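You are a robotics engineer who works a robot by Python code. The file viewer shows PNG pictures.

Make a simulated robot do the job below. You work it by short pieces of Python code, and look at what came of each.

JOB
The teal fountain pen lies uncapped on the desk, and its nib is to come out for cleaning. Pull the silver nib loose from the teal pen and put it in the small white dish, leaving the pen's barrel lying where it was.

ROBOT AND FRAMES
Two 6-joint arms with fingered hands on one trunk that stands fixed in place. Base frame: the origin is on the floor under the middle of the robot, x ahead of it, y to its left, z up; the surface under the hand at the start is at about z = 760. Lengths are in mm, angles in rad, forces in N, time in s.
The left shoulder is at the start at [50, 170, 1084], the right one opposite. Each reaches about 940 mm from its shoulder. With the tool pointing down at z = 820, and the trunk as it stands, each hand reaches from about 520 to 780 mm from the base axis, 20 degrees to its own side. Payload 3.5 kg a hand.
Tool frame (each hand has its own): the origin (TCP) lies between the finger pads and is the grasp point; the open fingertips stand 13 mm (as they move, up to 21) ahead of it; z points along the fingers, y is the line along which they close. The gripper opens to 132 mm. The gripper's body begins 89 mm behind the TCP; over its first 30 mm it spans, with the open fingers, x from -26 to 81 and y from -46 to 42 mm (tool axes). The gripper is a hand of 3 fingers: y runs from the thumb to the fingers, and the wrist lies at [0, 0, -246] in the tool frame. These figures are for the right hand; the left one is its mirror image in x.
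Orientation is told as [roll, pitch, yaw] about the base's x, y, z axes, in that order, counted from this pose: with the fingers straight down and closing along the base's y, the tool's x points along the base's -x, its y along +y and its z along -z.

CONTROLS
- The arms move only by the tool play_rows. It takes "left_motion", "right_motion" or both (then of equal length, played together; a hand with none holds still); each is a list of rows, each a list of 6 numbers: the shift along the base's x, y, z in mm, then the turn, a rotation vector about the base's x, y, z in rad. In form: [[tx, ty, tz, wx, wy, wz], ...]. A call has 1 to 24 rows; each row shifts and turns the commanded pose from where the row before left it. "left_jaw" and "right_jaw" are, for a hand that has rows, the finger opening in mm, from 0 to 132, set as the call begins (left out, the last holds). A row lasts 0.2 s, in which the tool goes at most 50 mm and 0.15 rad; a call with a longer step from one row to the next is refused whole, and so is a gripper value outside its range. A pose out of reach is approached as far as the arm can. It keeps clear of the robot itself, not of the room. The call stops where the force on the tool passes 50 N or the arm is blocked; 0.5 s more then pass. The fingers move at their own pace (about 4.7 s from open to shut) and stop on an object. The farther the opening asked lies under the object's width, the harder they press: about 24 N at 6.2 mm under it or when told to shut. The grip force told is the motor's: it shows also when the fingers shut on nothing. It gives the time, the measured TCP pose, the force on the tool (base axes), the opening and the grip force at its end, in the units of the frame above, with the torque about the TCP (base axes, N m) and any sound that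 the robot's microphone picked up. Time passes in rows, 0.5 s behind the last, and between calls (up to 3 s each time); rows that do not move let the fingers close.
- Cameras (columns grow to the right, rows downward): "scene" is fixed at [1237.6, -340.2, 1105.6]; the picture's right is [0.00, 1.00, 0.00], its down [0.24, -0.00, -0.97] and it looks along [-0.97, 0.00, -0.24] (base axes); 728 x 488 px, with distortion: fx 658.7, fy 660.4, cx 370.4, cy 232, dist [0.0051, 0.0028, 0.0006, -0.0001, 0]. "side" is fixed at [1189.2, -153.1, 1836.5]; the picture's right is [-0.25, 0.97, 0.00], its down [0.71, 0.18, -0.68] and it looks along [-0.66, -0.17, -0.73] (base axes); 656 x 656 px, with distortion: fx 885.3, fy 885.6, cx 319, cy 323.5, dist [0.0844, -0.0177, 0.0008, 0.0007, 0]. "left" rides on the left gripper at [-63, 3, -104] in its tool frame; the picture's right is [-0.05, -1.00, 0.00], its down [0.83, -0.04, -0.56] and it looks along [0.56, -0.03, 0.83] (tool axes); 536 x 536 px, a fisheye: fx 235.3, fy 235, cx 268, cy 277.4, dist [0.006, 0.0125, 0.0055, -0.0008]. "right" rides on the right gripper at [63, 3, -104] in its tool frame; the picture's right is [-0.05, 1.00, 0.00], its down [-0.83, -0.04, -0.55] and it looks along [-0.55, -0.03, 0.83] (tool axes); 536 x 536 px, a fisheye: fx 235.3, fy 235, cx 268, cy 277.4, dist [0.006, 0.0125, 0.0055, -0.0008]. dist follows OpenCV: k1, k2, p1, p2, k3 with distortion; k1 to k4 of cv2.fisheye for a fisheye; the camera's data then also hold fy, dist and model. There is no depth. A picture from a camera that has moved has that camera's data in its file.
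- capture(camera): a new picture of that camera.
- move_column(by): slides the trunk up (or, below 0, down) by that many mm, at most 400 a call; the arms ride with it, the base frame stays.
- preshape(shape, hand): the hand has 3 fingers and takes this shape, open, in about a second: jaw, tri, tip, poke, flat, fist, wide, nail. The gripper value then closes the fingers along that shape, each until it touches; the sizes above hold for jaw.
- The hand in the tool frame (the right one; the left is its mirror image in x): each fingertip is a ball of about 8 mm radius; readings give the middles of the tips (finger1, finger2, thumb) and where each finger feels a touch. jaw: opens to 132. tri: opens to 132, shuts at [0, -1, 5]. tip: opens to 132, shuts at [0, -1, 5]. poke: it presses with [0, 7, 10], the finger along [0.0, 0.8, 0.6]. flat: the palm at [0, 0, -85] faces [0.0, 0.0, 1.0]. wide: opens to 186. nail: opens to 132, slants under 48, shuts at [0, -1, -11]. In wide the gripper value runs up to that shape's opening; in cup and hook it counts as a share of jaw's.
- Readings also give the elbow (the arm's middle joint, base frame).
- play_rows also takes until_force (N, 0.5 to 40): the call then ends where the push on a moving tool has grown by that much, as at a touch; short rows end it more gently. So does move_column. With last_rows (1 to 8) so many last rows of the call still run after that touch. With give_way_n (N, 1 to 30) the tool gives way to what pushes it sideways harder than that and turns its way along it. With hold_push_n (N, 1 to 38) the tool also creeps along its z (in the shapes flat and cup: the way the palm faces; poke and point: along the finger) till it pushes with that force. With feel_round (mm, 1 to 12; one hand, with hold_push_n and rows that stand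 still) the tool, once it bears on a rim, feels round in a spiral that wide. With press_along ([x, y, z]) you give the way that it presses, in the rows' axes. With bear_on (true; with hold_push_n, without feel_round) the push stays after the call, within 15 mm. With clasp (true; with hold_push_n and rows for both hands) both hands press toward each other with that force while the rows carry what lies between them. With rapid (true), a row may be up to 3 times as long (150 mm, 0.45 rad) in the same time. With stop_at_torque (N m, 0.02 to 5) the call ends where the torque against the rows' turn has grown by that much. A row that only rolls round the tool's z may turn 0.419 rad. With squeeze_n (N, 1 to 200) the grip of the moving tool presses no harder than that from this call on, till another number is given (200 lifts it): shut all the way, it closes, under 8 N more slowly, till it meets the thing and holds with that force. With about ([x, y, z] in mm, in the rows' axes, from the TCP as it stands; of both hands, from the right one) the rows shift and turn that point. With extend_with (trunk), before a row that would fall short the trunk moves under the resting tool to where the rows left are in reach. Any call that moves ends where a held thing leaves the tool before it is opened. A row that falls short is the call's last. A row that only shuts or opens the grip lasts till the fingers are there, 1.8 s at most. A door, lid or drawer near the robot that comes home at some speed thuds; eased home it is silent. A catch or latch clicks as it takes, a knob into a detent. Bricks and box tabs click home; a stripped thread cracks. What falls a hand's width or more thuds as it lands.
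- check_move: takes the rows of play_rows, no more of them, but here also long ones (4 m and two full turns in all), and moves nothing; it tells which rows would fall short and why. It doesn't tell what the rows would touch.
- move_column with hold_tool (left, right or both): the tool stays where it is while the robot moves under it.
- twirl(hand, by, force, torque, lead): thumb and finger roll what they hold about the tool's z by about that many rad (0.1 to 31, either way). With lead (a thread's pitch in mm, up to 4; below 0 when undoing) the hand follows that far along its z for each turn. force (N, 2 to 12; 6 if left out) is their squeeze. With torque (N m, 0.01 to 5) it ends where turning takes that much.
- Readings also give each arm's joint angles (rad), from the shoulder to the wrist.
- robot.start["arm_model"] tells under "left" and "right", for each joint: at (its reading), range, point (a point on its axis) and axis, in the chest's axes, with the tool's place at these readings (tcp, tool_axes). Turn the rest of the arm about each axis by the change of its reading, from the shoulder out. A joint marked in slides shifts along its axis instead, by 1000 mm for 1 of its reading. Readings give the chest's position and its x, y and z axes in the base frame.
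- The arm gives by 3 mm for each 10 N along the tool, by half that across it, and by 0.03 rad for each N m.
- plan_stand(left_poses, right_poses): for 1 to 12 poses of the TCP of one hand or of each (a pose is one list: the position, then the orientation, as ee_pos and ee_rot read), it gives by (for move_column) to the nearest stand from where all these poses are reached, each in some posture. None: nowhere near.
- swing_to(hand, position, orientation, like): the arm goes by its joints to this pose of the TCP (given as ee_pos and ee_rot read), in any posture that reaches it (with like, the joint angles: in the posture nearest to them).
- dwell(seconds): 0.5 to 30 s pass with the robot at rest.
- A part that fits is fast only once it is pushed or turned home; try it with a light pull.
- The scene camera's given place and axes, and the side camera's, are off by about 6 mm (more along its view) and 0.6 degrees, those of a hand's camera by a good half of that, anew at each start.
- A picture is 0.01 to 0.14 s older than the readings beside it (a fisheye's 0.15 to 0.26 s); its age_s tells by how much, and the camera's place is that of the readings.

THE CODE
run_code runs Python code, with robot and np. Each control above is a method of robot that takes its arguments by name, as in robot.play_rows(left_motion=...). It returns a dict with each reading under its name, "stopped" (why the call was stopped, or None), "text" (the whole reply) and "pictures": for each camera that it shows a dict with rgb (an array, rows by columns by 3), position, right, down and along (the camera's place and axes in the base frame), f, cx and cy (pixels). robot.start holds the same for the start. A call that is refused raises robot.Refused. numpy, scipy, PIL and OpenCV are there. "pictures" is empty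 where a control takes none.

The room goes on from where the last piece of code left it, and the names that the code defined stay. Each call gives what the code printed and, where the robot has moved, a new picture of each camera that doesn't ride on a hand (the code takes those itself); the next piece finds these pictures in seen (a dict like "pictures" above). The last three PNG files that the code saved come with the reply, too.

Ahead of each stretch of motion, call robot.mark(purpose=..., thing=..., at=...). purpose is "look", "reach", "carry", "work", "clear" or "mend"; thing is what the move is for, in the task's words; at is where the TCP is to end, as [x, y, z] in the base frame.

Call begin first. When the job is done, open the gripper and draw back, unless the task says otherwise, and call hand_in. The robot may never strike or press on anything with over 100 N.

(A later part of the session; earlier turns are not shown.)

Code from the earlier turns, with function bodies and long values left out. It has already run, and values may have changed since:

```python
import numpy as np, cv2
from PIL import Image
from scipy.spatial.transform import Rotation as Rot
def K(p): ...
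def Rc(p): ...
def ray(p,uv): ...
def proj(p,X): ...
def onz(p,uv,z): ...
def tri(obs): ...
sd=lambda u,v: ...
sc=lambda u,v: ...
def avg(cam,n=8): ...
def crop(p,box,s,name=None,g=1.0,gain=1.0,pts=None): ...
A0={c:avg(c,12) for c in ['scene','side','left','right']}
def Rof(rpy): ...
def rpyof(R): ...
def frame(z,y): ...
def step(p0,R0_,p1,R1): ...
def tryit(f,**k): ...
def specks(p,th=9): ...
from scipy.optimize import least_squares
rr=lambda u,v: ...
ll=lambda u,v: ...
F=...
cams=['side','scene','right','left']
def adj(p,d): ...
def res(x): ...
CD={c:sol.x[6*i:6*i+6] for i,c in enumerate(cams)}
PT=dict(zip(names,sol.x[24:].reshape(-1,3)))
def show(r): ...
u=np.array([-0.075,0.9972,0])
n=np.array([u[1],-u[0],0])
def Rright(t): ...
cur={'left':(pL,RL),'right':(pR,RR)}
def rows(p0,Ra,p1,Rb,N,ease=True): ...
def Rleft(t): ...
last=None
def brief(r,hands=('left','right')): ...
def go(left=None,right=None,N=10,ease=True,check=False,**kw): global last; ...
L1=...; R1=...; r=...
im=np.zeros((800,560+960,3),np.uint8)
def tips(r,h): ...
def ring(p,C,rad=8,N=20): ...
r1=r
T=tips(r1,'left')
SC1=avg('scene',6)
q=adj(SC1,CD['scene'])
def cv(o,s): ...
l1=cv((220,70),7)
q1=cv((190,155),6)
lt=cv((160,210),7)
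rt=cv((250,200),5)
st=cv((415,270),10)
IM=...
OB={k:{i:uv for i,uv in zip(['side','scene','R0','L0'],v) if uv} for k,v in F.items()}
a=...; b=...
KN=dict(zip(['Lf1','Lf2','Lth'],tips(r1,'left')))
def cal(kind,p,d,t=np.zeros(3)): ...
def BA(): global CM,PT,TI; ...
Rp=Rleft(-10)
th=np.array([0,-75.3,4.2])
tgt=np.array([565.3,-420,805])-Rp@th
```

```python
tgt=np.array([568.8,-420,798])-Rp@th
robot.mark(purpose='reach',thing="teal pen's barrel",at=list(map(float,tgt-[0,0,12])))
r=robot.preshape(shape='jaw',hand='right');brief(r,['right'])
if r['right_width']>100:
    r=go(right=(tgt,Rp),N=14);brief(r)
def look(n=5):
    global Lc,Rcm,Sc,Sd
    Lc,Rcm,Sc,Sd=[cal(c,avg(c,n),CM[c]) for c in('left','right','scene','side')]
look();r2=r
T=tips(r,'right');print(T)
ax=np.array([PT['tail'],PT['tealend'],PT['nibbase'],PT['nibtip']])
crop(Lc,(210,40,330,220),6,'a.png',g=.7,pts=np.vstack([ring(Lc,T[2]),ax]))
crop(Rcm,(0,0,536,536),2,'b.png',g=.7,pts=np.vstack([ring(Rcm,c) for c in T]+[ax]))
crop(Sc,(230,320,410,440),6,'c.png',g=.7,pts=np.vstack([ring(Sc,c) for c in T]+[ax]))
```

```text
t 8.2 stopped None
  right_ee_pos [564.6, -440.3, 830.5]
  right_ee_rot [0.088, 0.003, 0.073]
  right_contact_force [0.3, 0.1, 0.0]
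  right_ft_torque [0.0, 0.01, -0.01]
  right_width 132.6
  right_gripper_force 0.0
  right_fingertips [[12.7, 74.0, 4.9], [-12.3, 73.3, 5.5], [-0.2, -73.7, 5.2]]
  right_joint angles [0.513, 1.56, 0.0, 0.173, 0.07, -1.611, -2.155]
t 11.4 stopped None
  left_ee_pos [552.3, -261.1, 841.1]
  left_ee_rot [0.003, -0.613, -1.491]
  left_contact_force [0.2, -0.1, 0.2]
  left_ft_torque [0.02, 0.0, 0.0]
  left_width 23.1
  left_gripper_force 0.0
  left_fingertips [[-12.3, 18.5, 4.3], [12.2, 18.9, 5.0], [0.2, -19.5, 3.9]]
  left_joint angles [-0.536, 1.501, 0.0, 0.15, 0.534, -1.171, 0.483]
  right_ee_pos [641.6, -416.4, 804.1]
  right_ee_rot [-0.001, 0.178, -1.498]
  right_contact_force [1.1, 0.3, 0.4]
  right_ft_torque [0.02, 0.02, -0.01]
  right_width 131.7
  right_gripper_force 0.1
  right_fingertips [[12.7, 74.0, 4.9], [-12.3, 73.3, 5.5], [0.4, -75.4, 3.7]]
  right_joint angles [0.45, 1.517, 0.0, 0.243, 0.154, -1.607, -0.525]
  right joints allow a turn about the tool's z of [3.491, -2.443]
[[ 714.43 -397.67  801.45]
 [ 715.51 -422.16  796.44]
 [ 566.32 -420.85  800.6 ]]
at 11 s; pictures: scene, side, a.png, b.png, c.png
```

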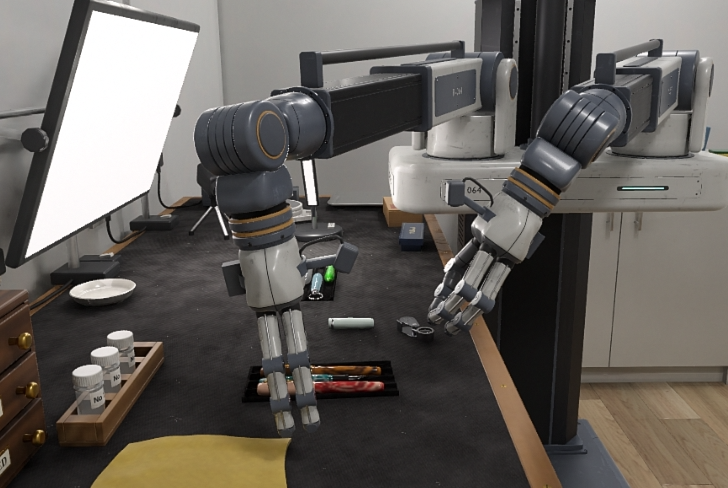

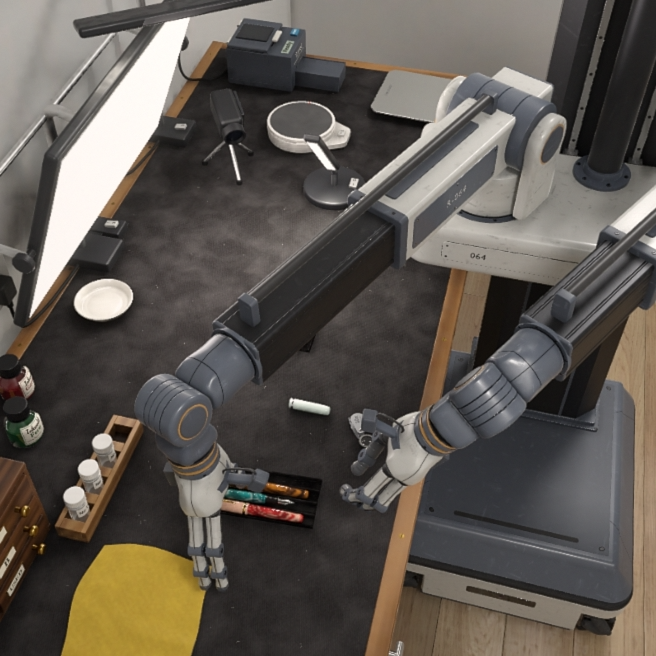

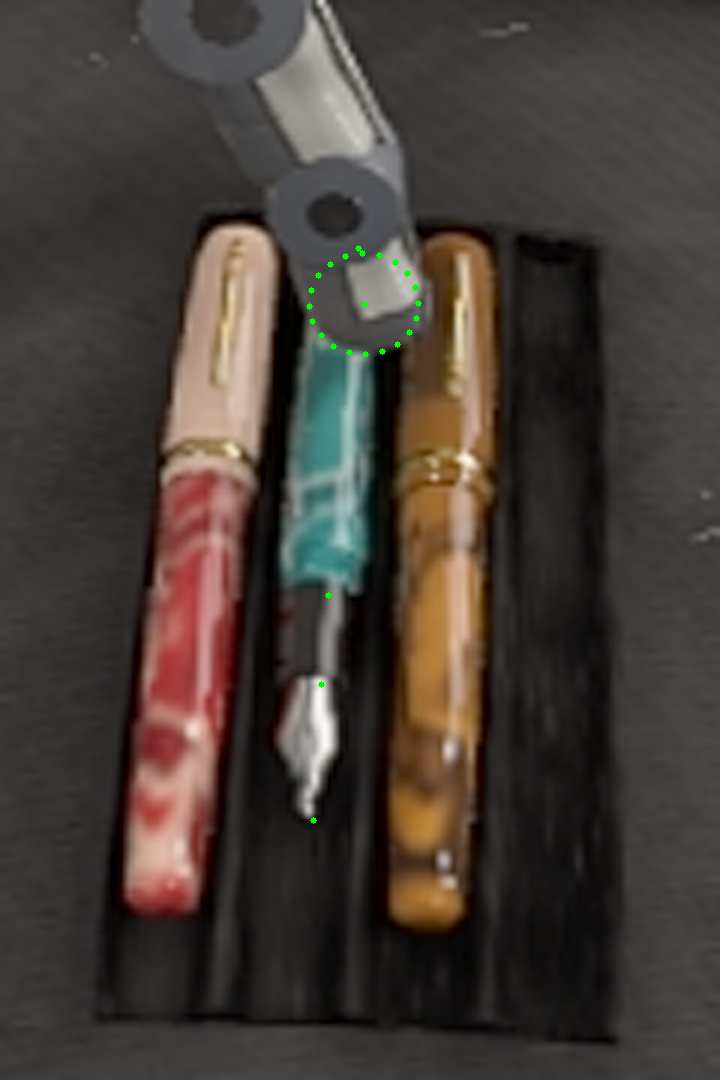

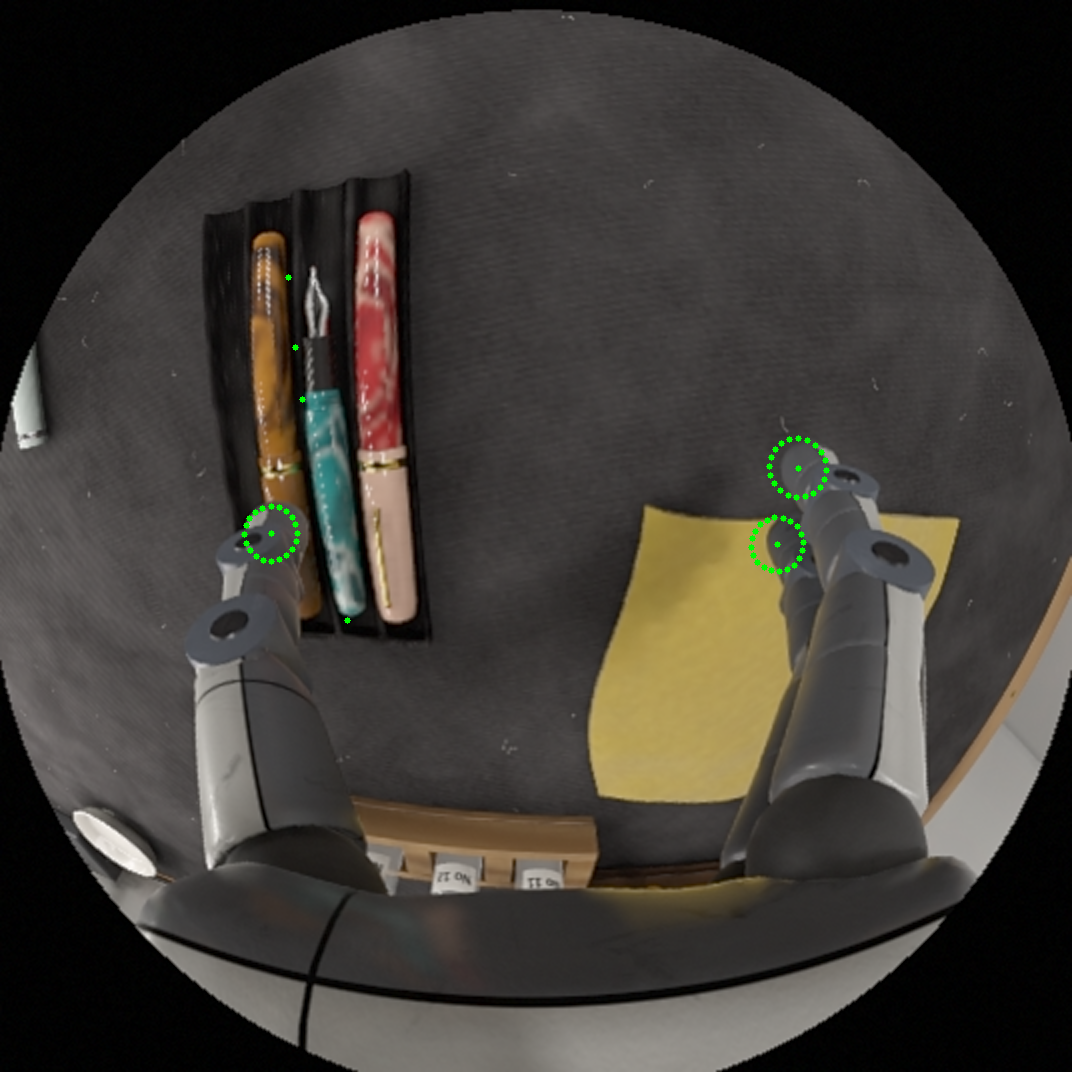

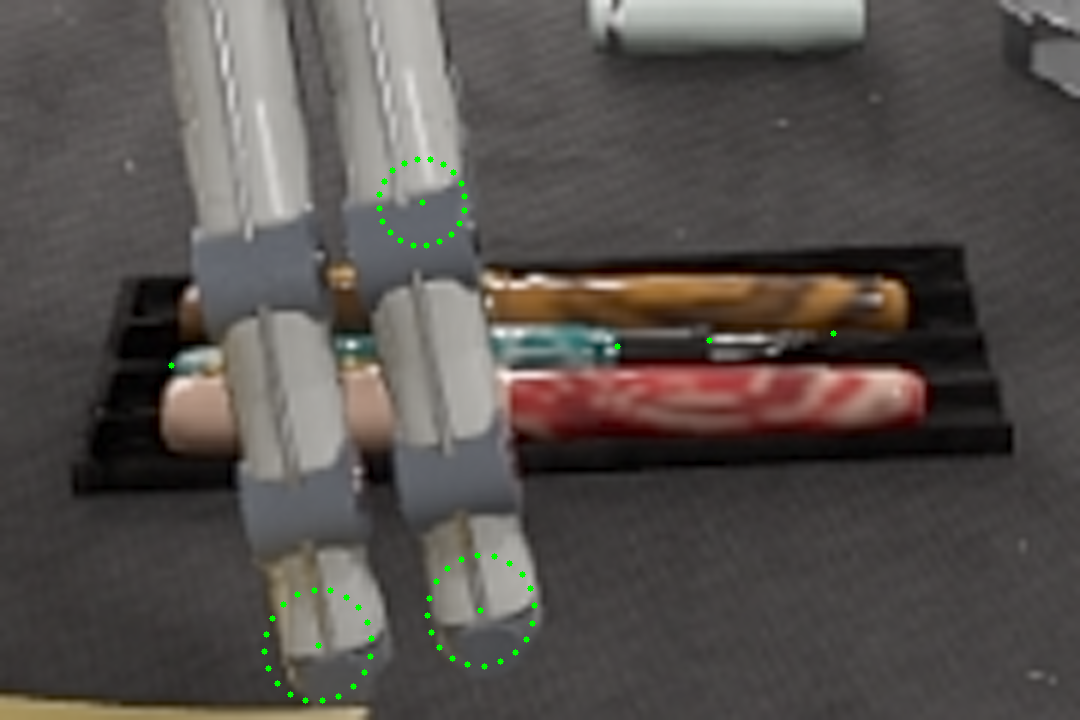

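```python
old=Rcm
look();print(old['position'],Rcm['position'],old['age_s'],Rcm['age_s'])
crop(Lc,(210,40,330,220),6,'a.png',g=.7,pts=np.vstack([ring(Lc,T[2]),ax]))
crop(Rcm,(80,70,240,330),5,'b.png',g=.7,pts=np.vstack([ring(Rcm,c) for c in T]+[ax]))
```

```text
[ 644.37 -375.7   915.31] [ 644.37 -375.7   915.31] 0.224 0.224
at 11 s; pictures: a.png, b.png
```

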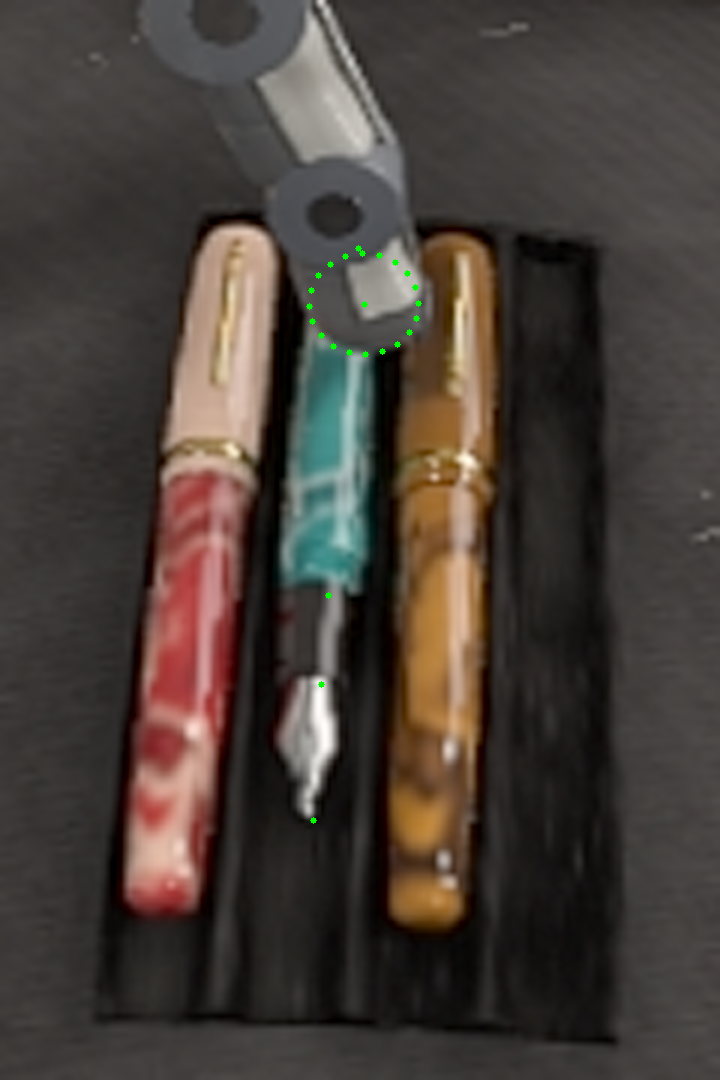

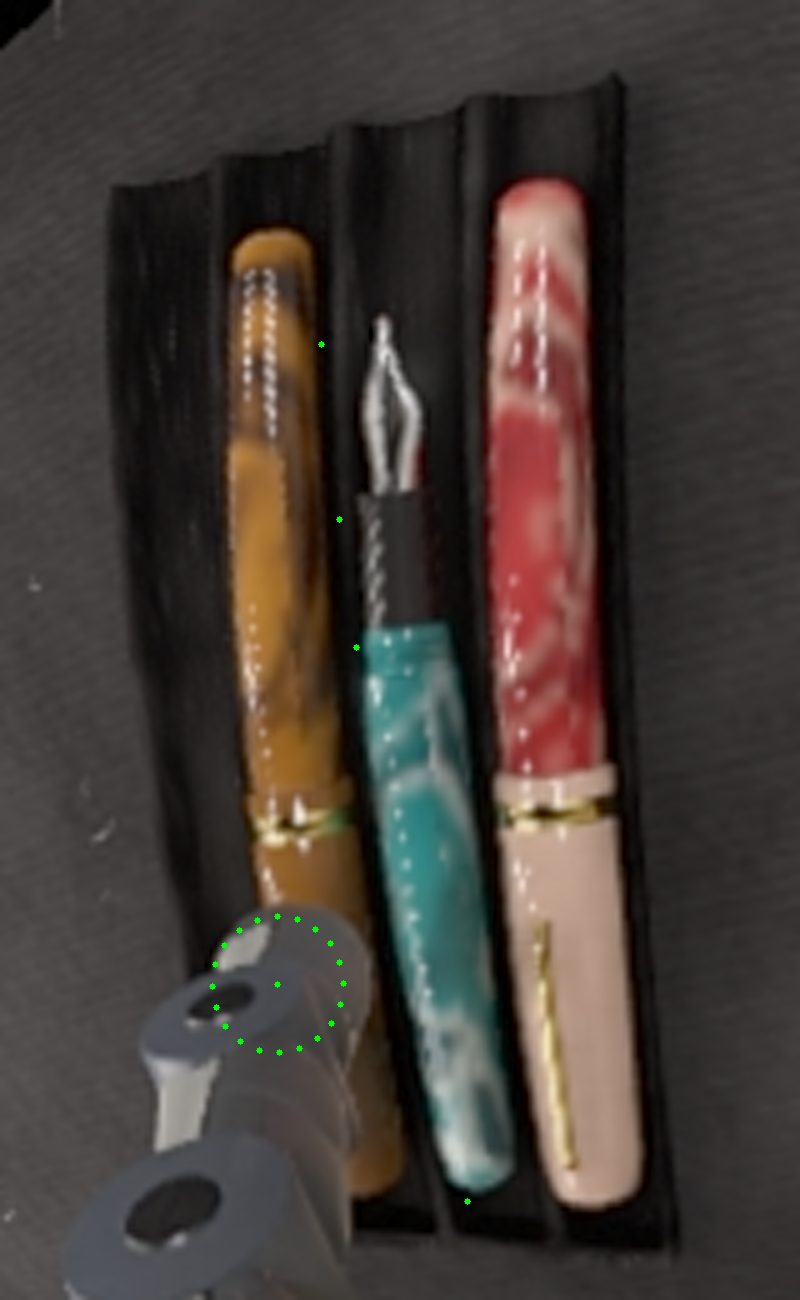

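```python
def go(left=None,right=None,N=10,ease=True,check=False,still=2,**kw):
    global last
    a={}
    for h,t in(('left',left),('right',right)):
        if t is not None:
            a[h+'_motion']=rows(*cur[h],t[0],t[1] if t[1] is not None else cur[h][1],N,ease)+[[0.]*6]*still
    if check: return tryit(robot.check_move,**a)
    r=robot.play_rows(**a,**kw); last=r
    for h,t in(('left',left),('right',right)):
        if t is not None:
            cur[h]=(np.array(t[0],float),t[1] if t[1] is not None else cur[h][1])
            if r['stopped'] or 'hold_push_n' in kw: cur[h]=(np.array(r[h+'_ee_pos']),Rof(r[h+'_ee_rot']))
    return r
def by(h,d): return (cur[h][0]+np.array(d,float),None)
r=go(right=by('right',[3.2,0,-10]),N=3);brief(r,['right'])
look();T=tips(r,'right');print(T);r3=r
L3,R3=avg('left',6),avg('right',6)
crop(Lc,(210,40,330,220),6,'a.png',g=.7,pts=np.vstack([ring(Lc,T[2]),ax]))
crop(Rcm,(80,70,240,330),5,'b.png',g=.7,pts=np.vstack([ring(Rcm,c) for c in T]+[ax]))
```

```text
t 12.5 stopped None
  right_ee_pos [647.6, -414.9, 793.6]
  right_ee_rot [0.0, 0.178, -1.497]
  right_contact_force [-0.1, -0.1, 0.1]
  right_mean force [-0.17, -0.15, -0.39]
  right_ft_torque [0.01, 0.02, 0.02]
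  right_width 131.7
  right_gripper_force 0.1
  right_fingertips [[12.7, 74.0, 4.9], [-12.3, 73.3, 5.5], [0.4, -75.4, 3.7]]
  right_joint angles [0.449, 1.501, 0.0, 0.246, 0.154, -1.59, -0.527]
  right joints allow a turn about the tool's z of [3.491, -2.443]
[[ 720.41 -396.11  791.03]
 [ 721.52 -420.6   786.01]
 [ 572.33 -419.41  790.03]]
at 13 s; pictures: scene, side, a.png, b.png
```

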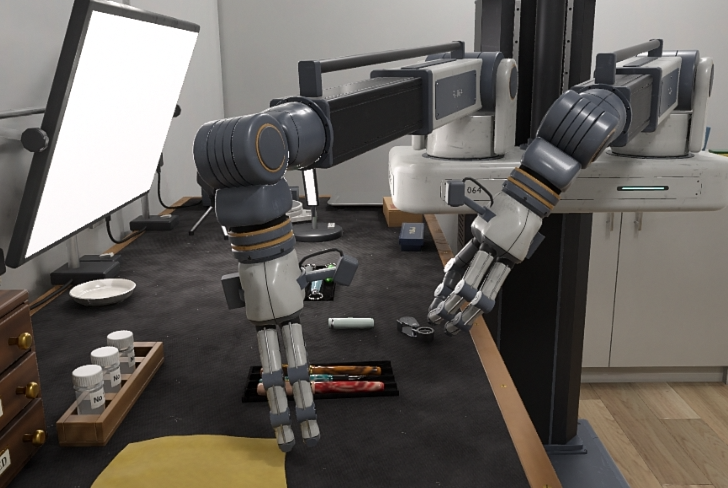

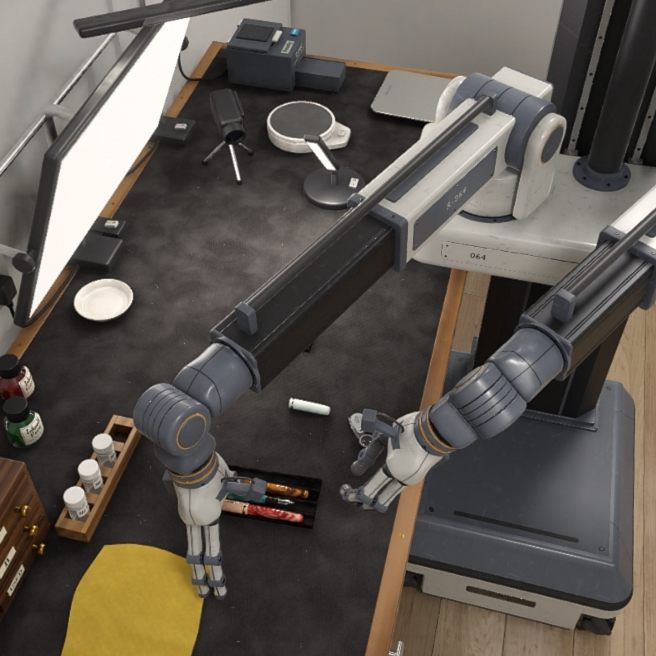

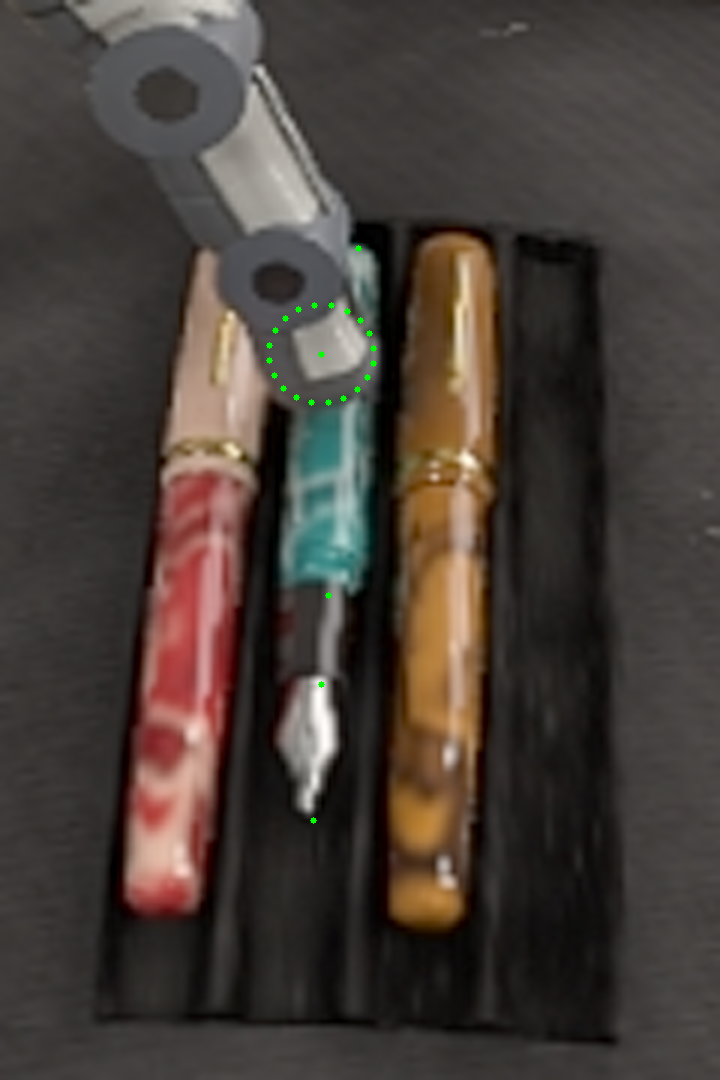

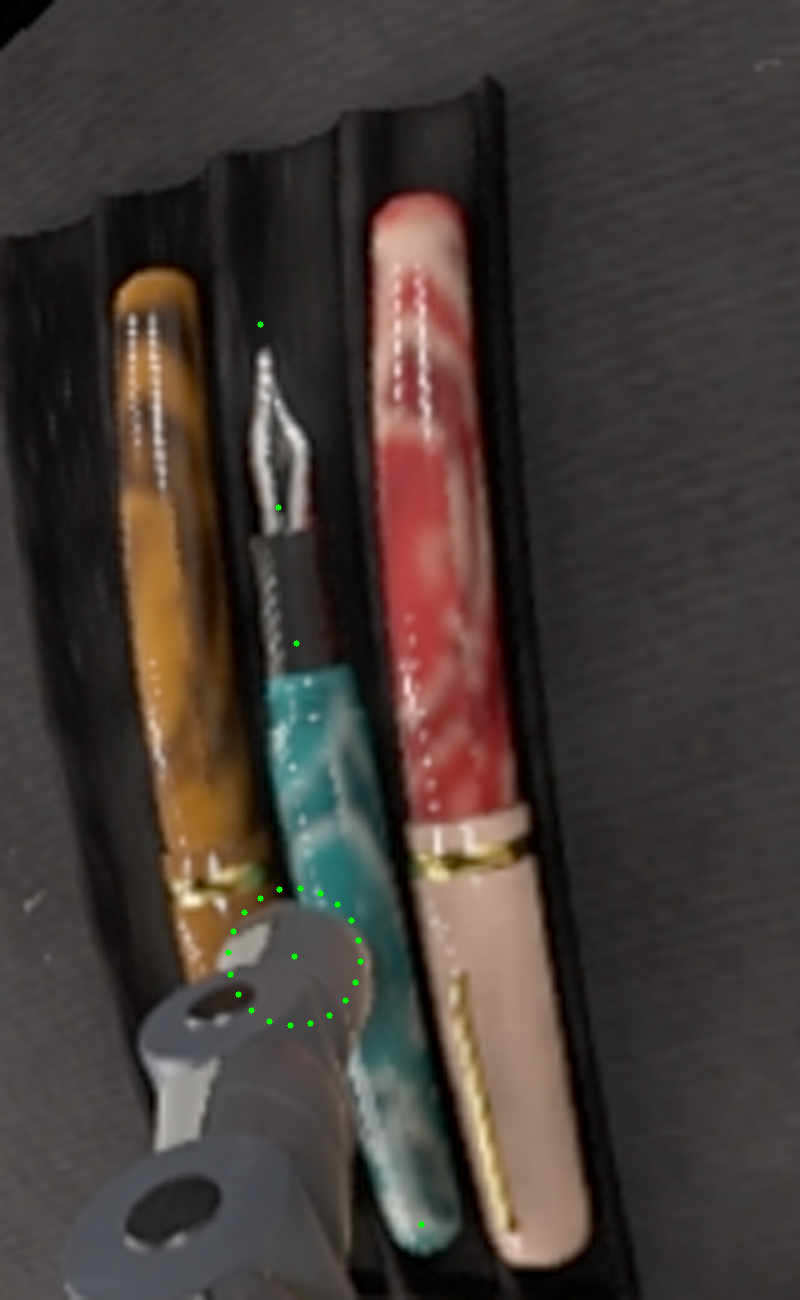

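```python
r=robot.play_rows(right_motion=[[-1.5,0,-.5,0,0,0],[-1.1,0,-1,0,0,0]]+[[0,0,-1,0,0,0]]*7,until_force=1.5);brief(r,['right'])
cur['right']=(np.array(r['right_ee_pos']),Rp)
look();T=tips(r,'right');print(T)
crop(Lc,(210,40,330,220),6,'a.png',g=.7,pts=np.vstack([ring(Lc,T[2]),ax,[569.8,-420,T[2][2]]]))
crop(Rcm,(80,70,240,330),5,'b.png',g=.7)
```

```text
t 15.0 stopped stopped in row 9 (right hand): the force on the tool changed by as much as was asked; the commanded pose now lies on the row's line, as far along as the tool got
  right_ee_pos [642.6, -414.5, 786.0]
  right_ee_rot [-0.001, 0.178, -1.497]
  right_contact_force [0.0, 0.2, 1.2]
  right_ft_torque [-0.01, 0.05, 0.0]
  right_width 131.7
  right_gripper_force 0.1
  right_fingertips [[12.7, 74.0, 4.9], [-12.3, 73.3, 5.5], [0.4, -75.4, 3.7]]
  right_touch [None, None, [-0.8, -75.3, 11.3]]
  right_joint angles [0.45, 1.491, 0.0, 0.244, 0.154, -1.581, -0.531]
  right joints allow a turn about the tool's z of [3.491, -2.443]
  stopped in row 9 (right hand) the force on the tool changed by as much as was asked; the commanded pose now lies on the row's line, as far along as the tool got
[[ 715.41 -395.7   783.35]
 [ 716.51 -420.18  778.34]
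 [ 567.33 -419.03  782.5 ]]
at 15 s; pictures: scene, side, a.png, b.png
```

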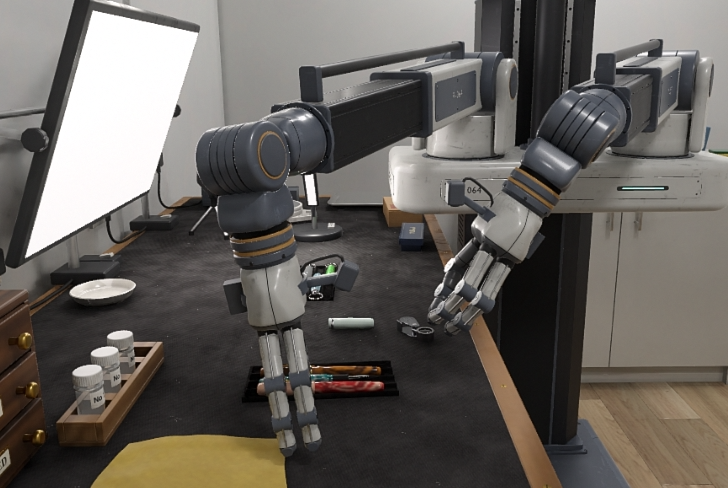

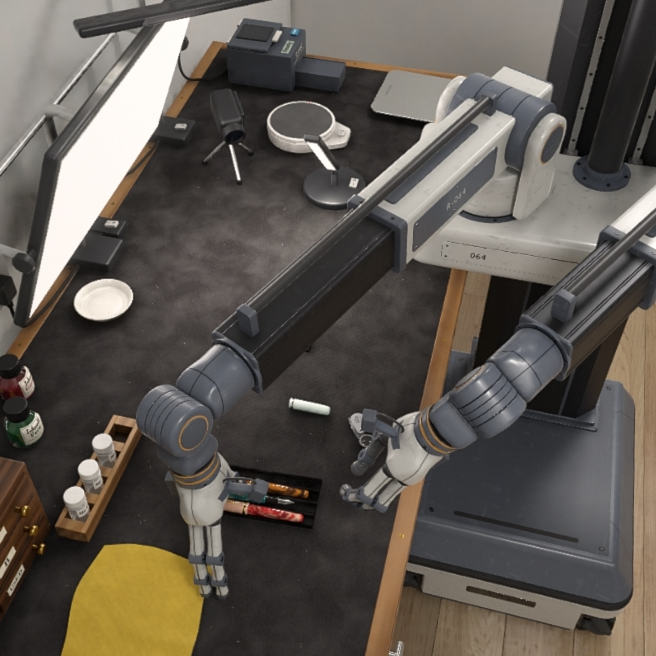

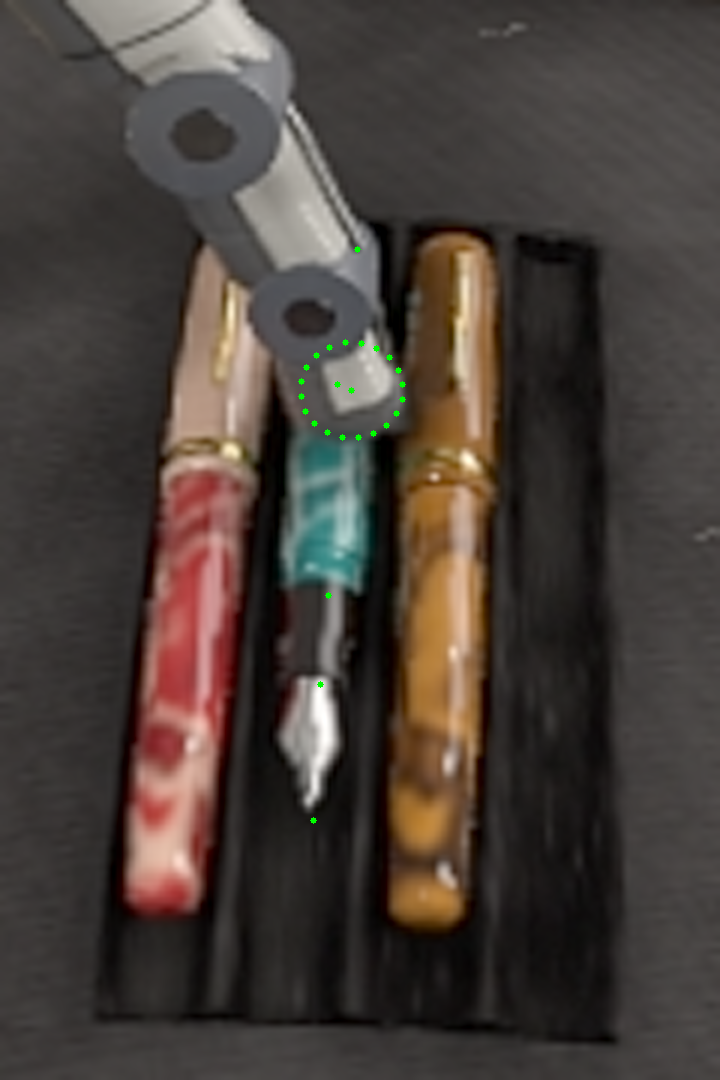

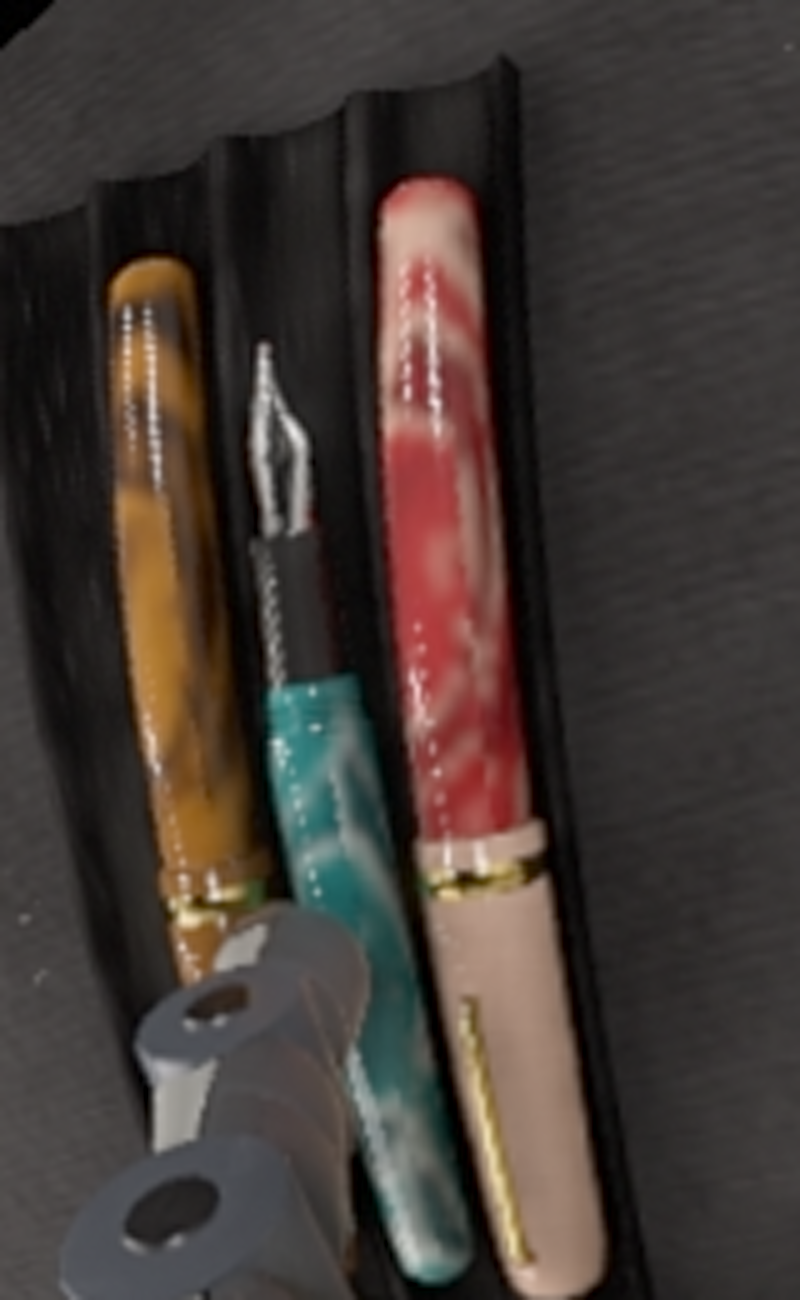

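```python
P0=np.array(r['right_ee_pos'])
robot.mark(purpose='work',thing="teal pen's barrel",at=list(map(float,P0+57*u)))
r=go(right=by('right',18*u+0.5*n),N=6,hold_push_n=2,press_along=[0,0,-1],bear_on=True);brief(r,['right'])
look();T=tips(r,'right');print(T)
crop(Lc,(210,60,330,250),6,'a.png',g=.7,pts=np.vstack([ring(Lc,T[2]),ax,PT['trayBR'],PT['trayFR'],PT['brR'],PT['pkR']]))
crop(Rcm,(80,70,240,330),5,'b.png',g=.7)
```

```text
t 16.9 stopped None
  right_ee_pos [643.2, -397.1, 785.5]
  right_ee_rot [-0.005, 0.179, -1.494]
  right_contact_force [-1.0, -0.1, 4.1]
  right_mean force [-0.16, -0.98, 2.25]
  right_still pressing with 2
  right_ft_torque [0.0, 0.15, 0.02]
  right_width 131.7
  right_gripper_force 0.0
  right_fingertips [[12.7, 74.0, 4.9], [-12.3, 73.3, 5.5], [-0.1, -75.7, 4.0]]
  right_touch [None, None, [-1.0, -73.8, 10.2]]
  right_joint angles [0.424, 1.487, 0.0, 0.237, 0.154, -1.578, -0.508]
  right joints allow a turn about the tool's z of [3.491, -2.443]
[[ 715.93 -378.03  782.58]
 [ 717.1  -402.5   777.54]
 [ 567.66 -402.36  781.92]]
at 17 s; pictures: scene, side, a.png, b.png
```

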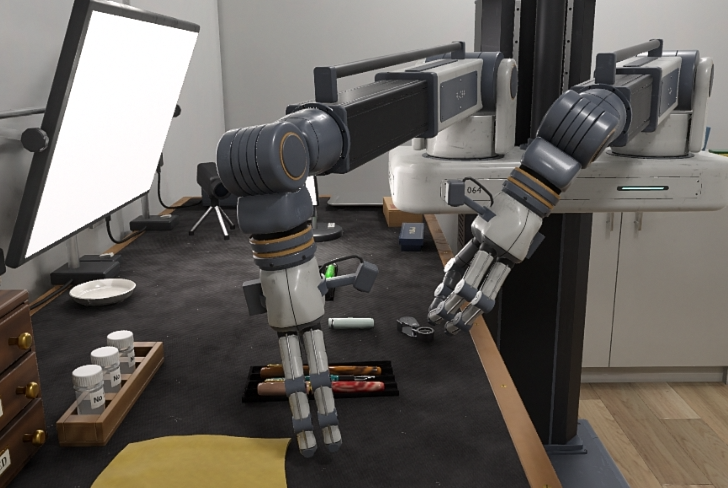

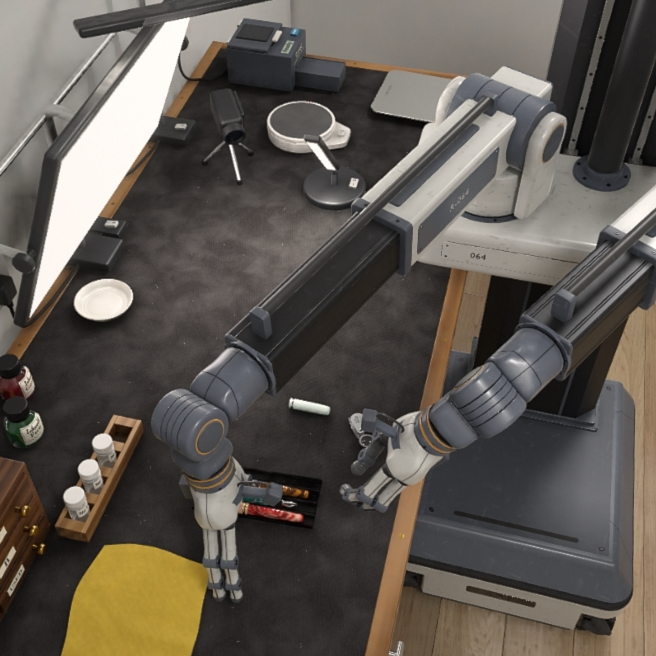

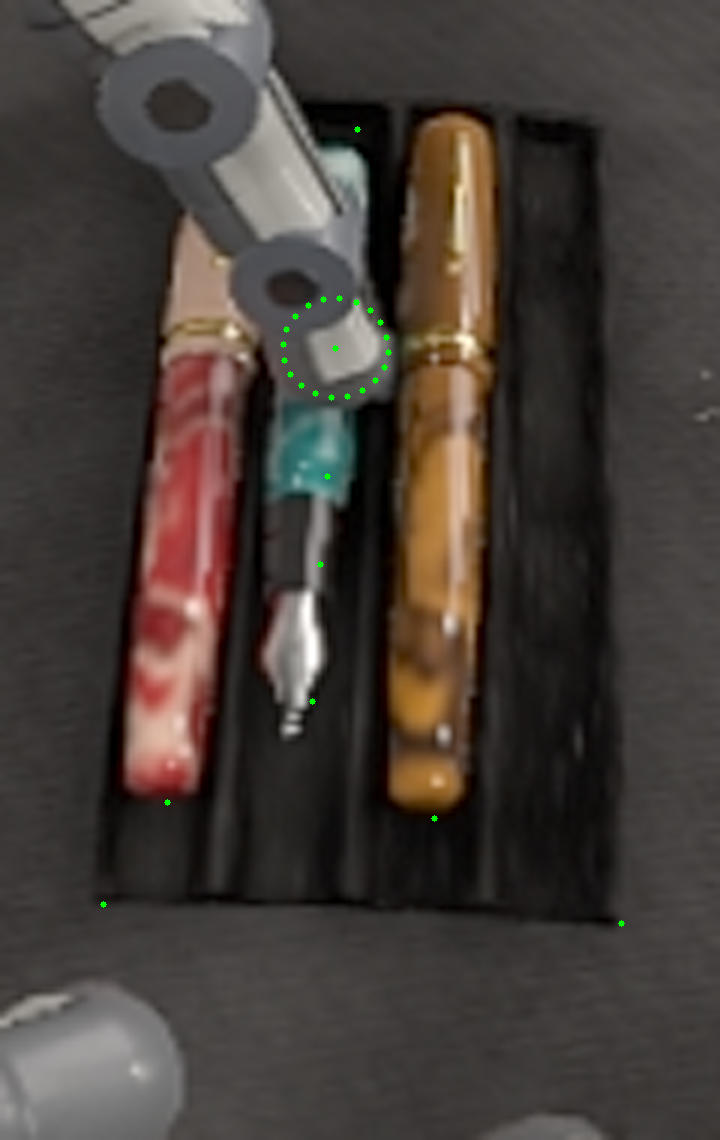

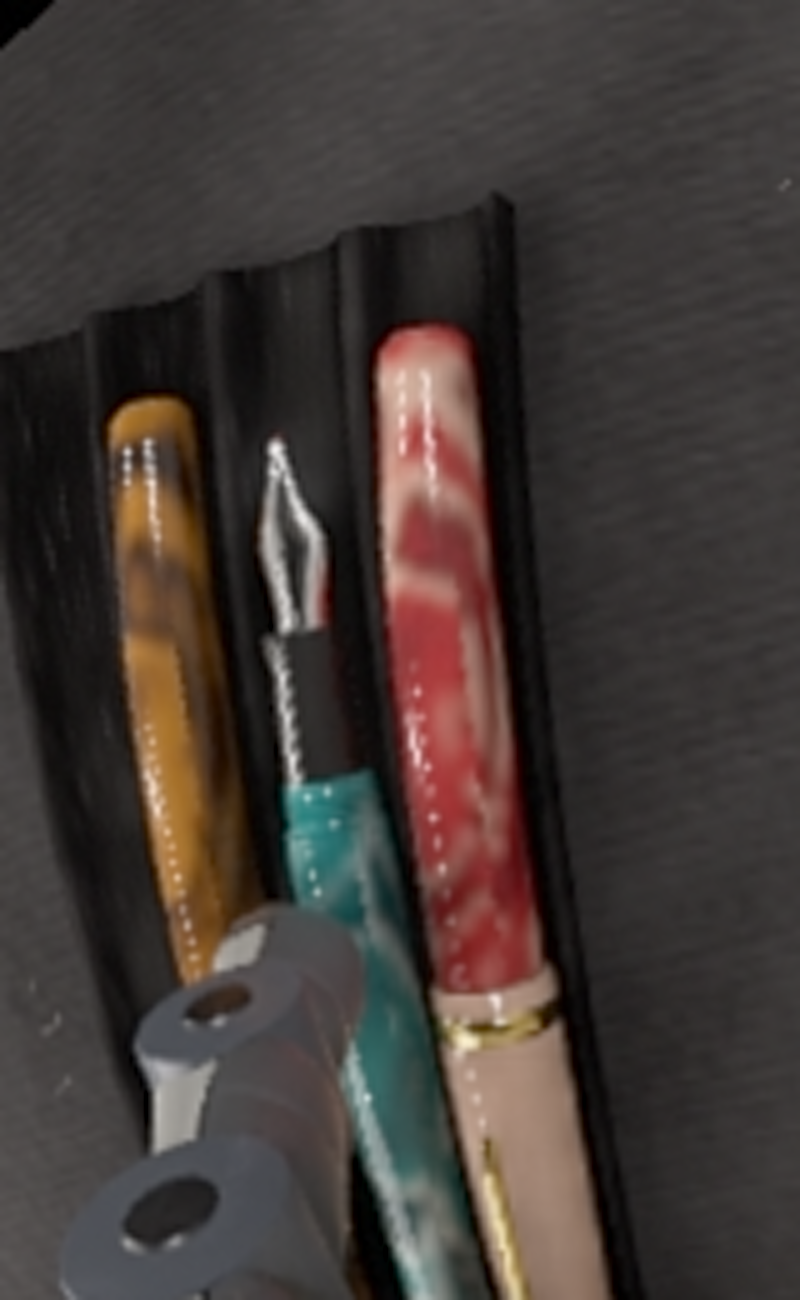

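```python
z3=[0.,0,0]
rm=[list(1.0*u+1.2*n)+z3]*2+[list(2.0*u)+z3]*5+[[0.]*6]*2
r=robot.play_rows(right_motion=rm,hold_push_n=2,press_along=[0,0,-1],bear_on=True);brief(r,['right'])
cur['right']=(np.array(r['right_ee_pos']),Rp)
look();T=tips(r,'right');print(T)
crop(Lc,(210,60,330,250),6,'a.png',g=.7,pts=np.vstack([ring(Lc,T[2]),ax,PT['trayBR'],PT['trayFR'],PT['brR'],PT['pkR']]))
crop(Rcm,(80,70,240,330),5,'b.png',g=.7)
```

```text
t 19.1 stopped None
  right_ee_pos [644.4, -384.2, 785.5]
  right_ee_rot [-0.005, 0.179, -1.492]
  right_contact_force [0.6, -1.9, 2.9]
  right_mean force [0.61, -1.13, 2.86]
  right_still pressing with 2
  right_ft_torque [-0.03, 0.2, 0.12]
  right_width 131.1
  right_gripper_force 0.0
  right_fingertips [[12.7, 74.0, 4.9], [-12.3, 73.3, 5.5], [-0.6, -74.2, 4.4]]
  right_touch [None, None, [-1.4, -74.9, 10.1]]
  right_joint angles [0.407, 1.487, 0.0, 0.234, 0.154, -1.574, -0.49]
  right joints allow a turn about the tool's z of [3.491, -2.443]
[[ 717.09 -364.98  782.58]
 [ 718.31 -389.46  777.54]
 [ 570.4  -389.92  781.43]]
at 19 s; pictures: scene, side, a.png, b.png
```

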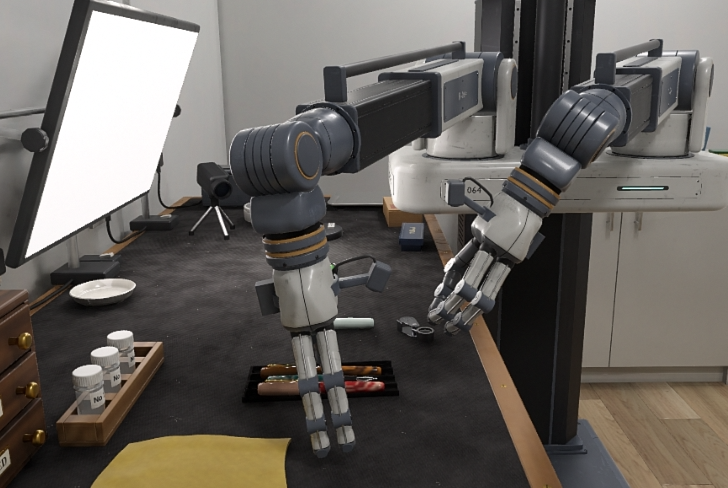

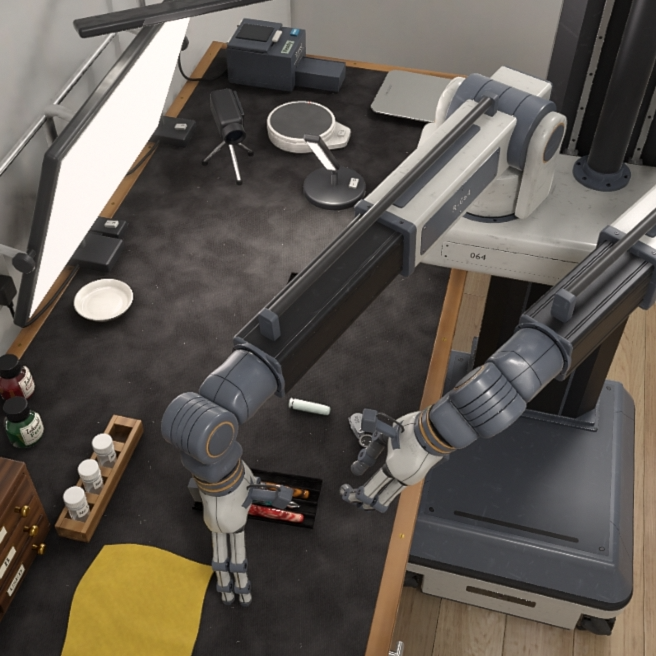

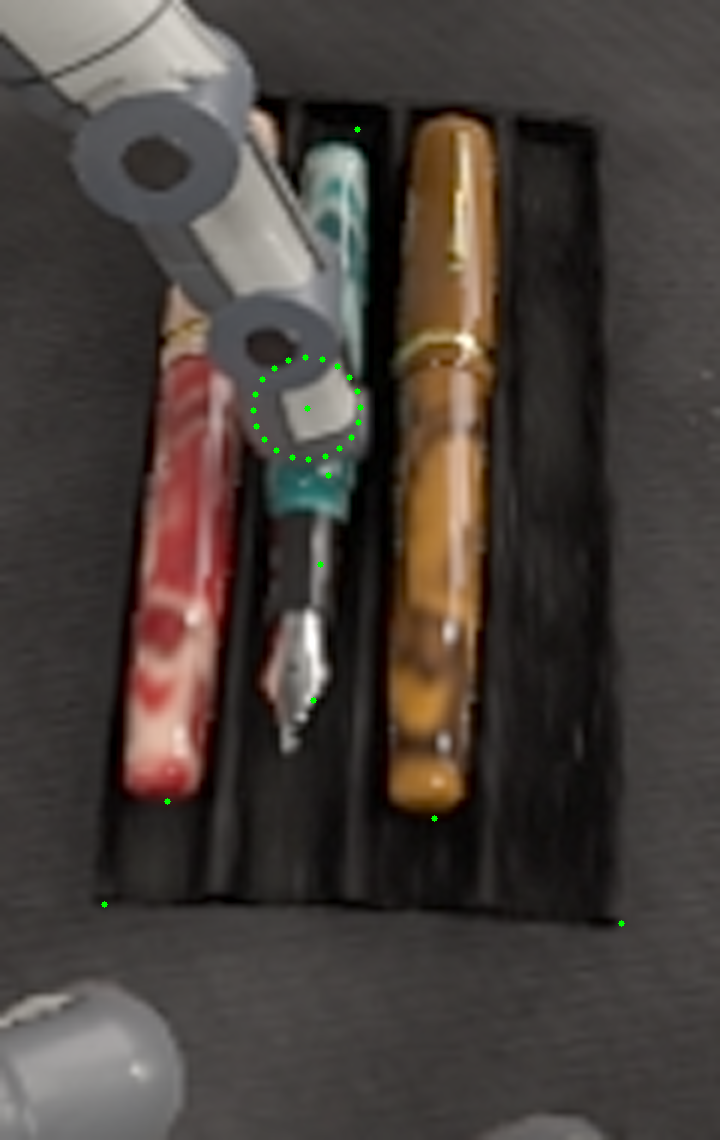

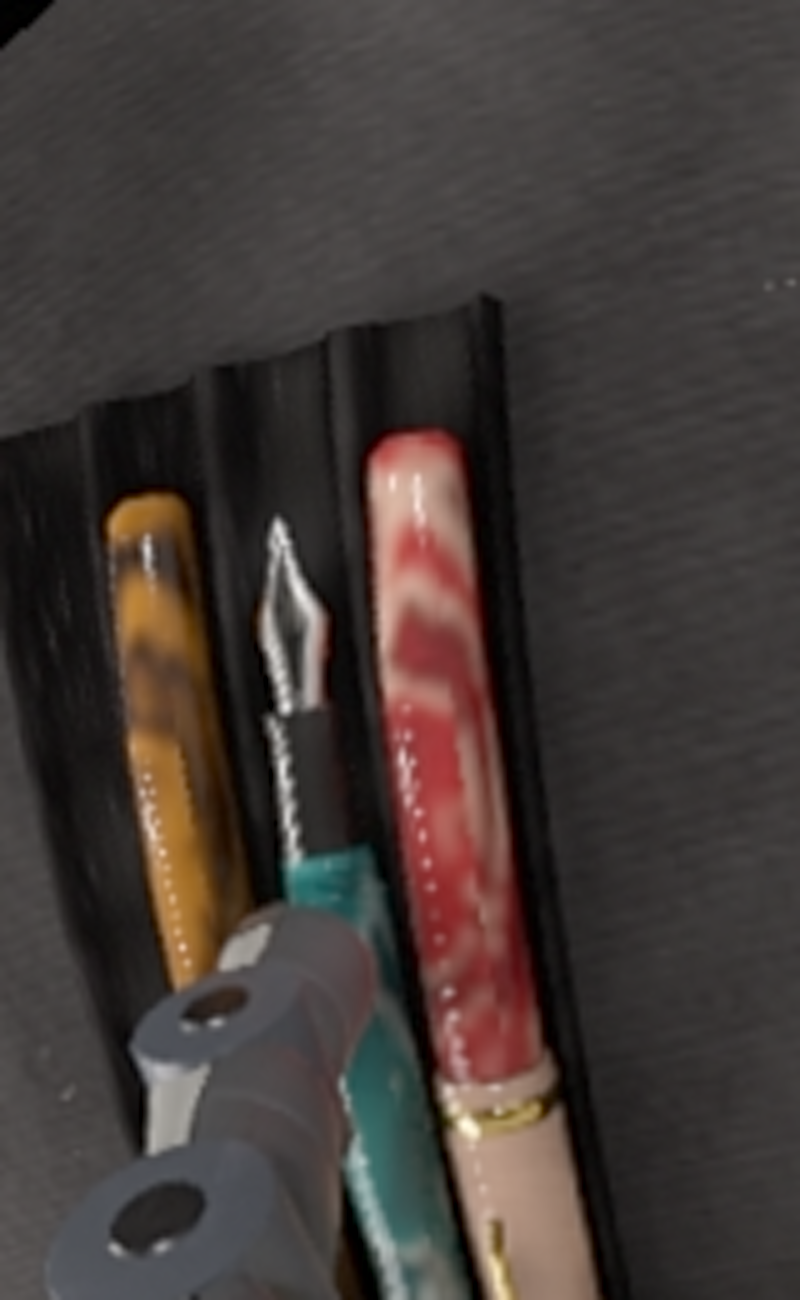

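```python
def gx(y): return 573.8-0.070*(y+468)
def thumb_to(P): return (np.array(P,float)-Rp@np.array([0,-75.0,4.1]),Rp)
def path(h,pts,Ns):
    p,Rr=cur[h];out=[]
    for (q,Rq),N in zip(pts,Ns):
        Rq=Rr if Rq is None else Rq
        out+=rows(p,Rr,q,Rq,N,False);p,Rr=np.array(q,float),Rq
    return out,(p,Rr)
robot.mark(purpose='mend',thing="teal pen's barrel",at=list(map(float,thumb_to([gx(-473),-473,772.5])[0])))
rm,end=path('right',[thumb_to([570,-391,788]),thumb_to([570,-402,794]),thumb_to([573,-460,794]),thumb_to([gx(-473),-473,787])],[2,2,4,2])
r=robot.play_rows(right_motion=rm+[[0.]*6]*2);cur['right']=end;brief(r,['right'])
look();T=tips(r,'right');print(T)
crop(Lc,(220,30,320,170),8,'a.png',g=.7,pts=np.vstack([ring(Lc,T[2]),ring(Lc,np.array([gx(-473),-473,772.5]))]))
crop(Rcm,(80,70,240,330),5,'b.png',g=.7,pts=np.vstack([ring(Rcm,T[2]),ring(Rcm,T[2]-[0,0,T[2][2]-772.5])]))
crop(Sc,(210,320,410,440),6,'c.png',g=.7,pts=np.vstack([ring(Sc,T[2]),ring(Sc,T[2]-[0,0,T[2][2]-772.5])]))
```

```text
t 21.6 stopped None
  right_ee_pos [648.9, -467.4, 789.5]
  right_ee_rot [0.003, 0.179, -1.496]
  right_contact_force [0.5, 0.1, 0.8]
  right_mean force [-0.26, 0.46, -0.39]
  right_ft_torque [0.02, 0.0, 0.04]
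  right_width 130.8
  right_gripper_force 0.1
  right_fingertips [[12.7, 74.0, 4.9], [-12.3, 73.3, 5.5], [-0.1, -75.3, 3.4]]
  right_joint angles [0.517, 1.499, 0.0, 0.272, 0.148, -1.599, -0.595]
  right joints allow a turn about the tool's z of [3.491, -2.269]
[[ 721.71 -448.58  787.16]
 [ 722.85 -473.05  782.11]
 [ 573.78 -472.48  785.91]]
at 22 s; pictures: scene, side, a.png, b.png, c.png
```

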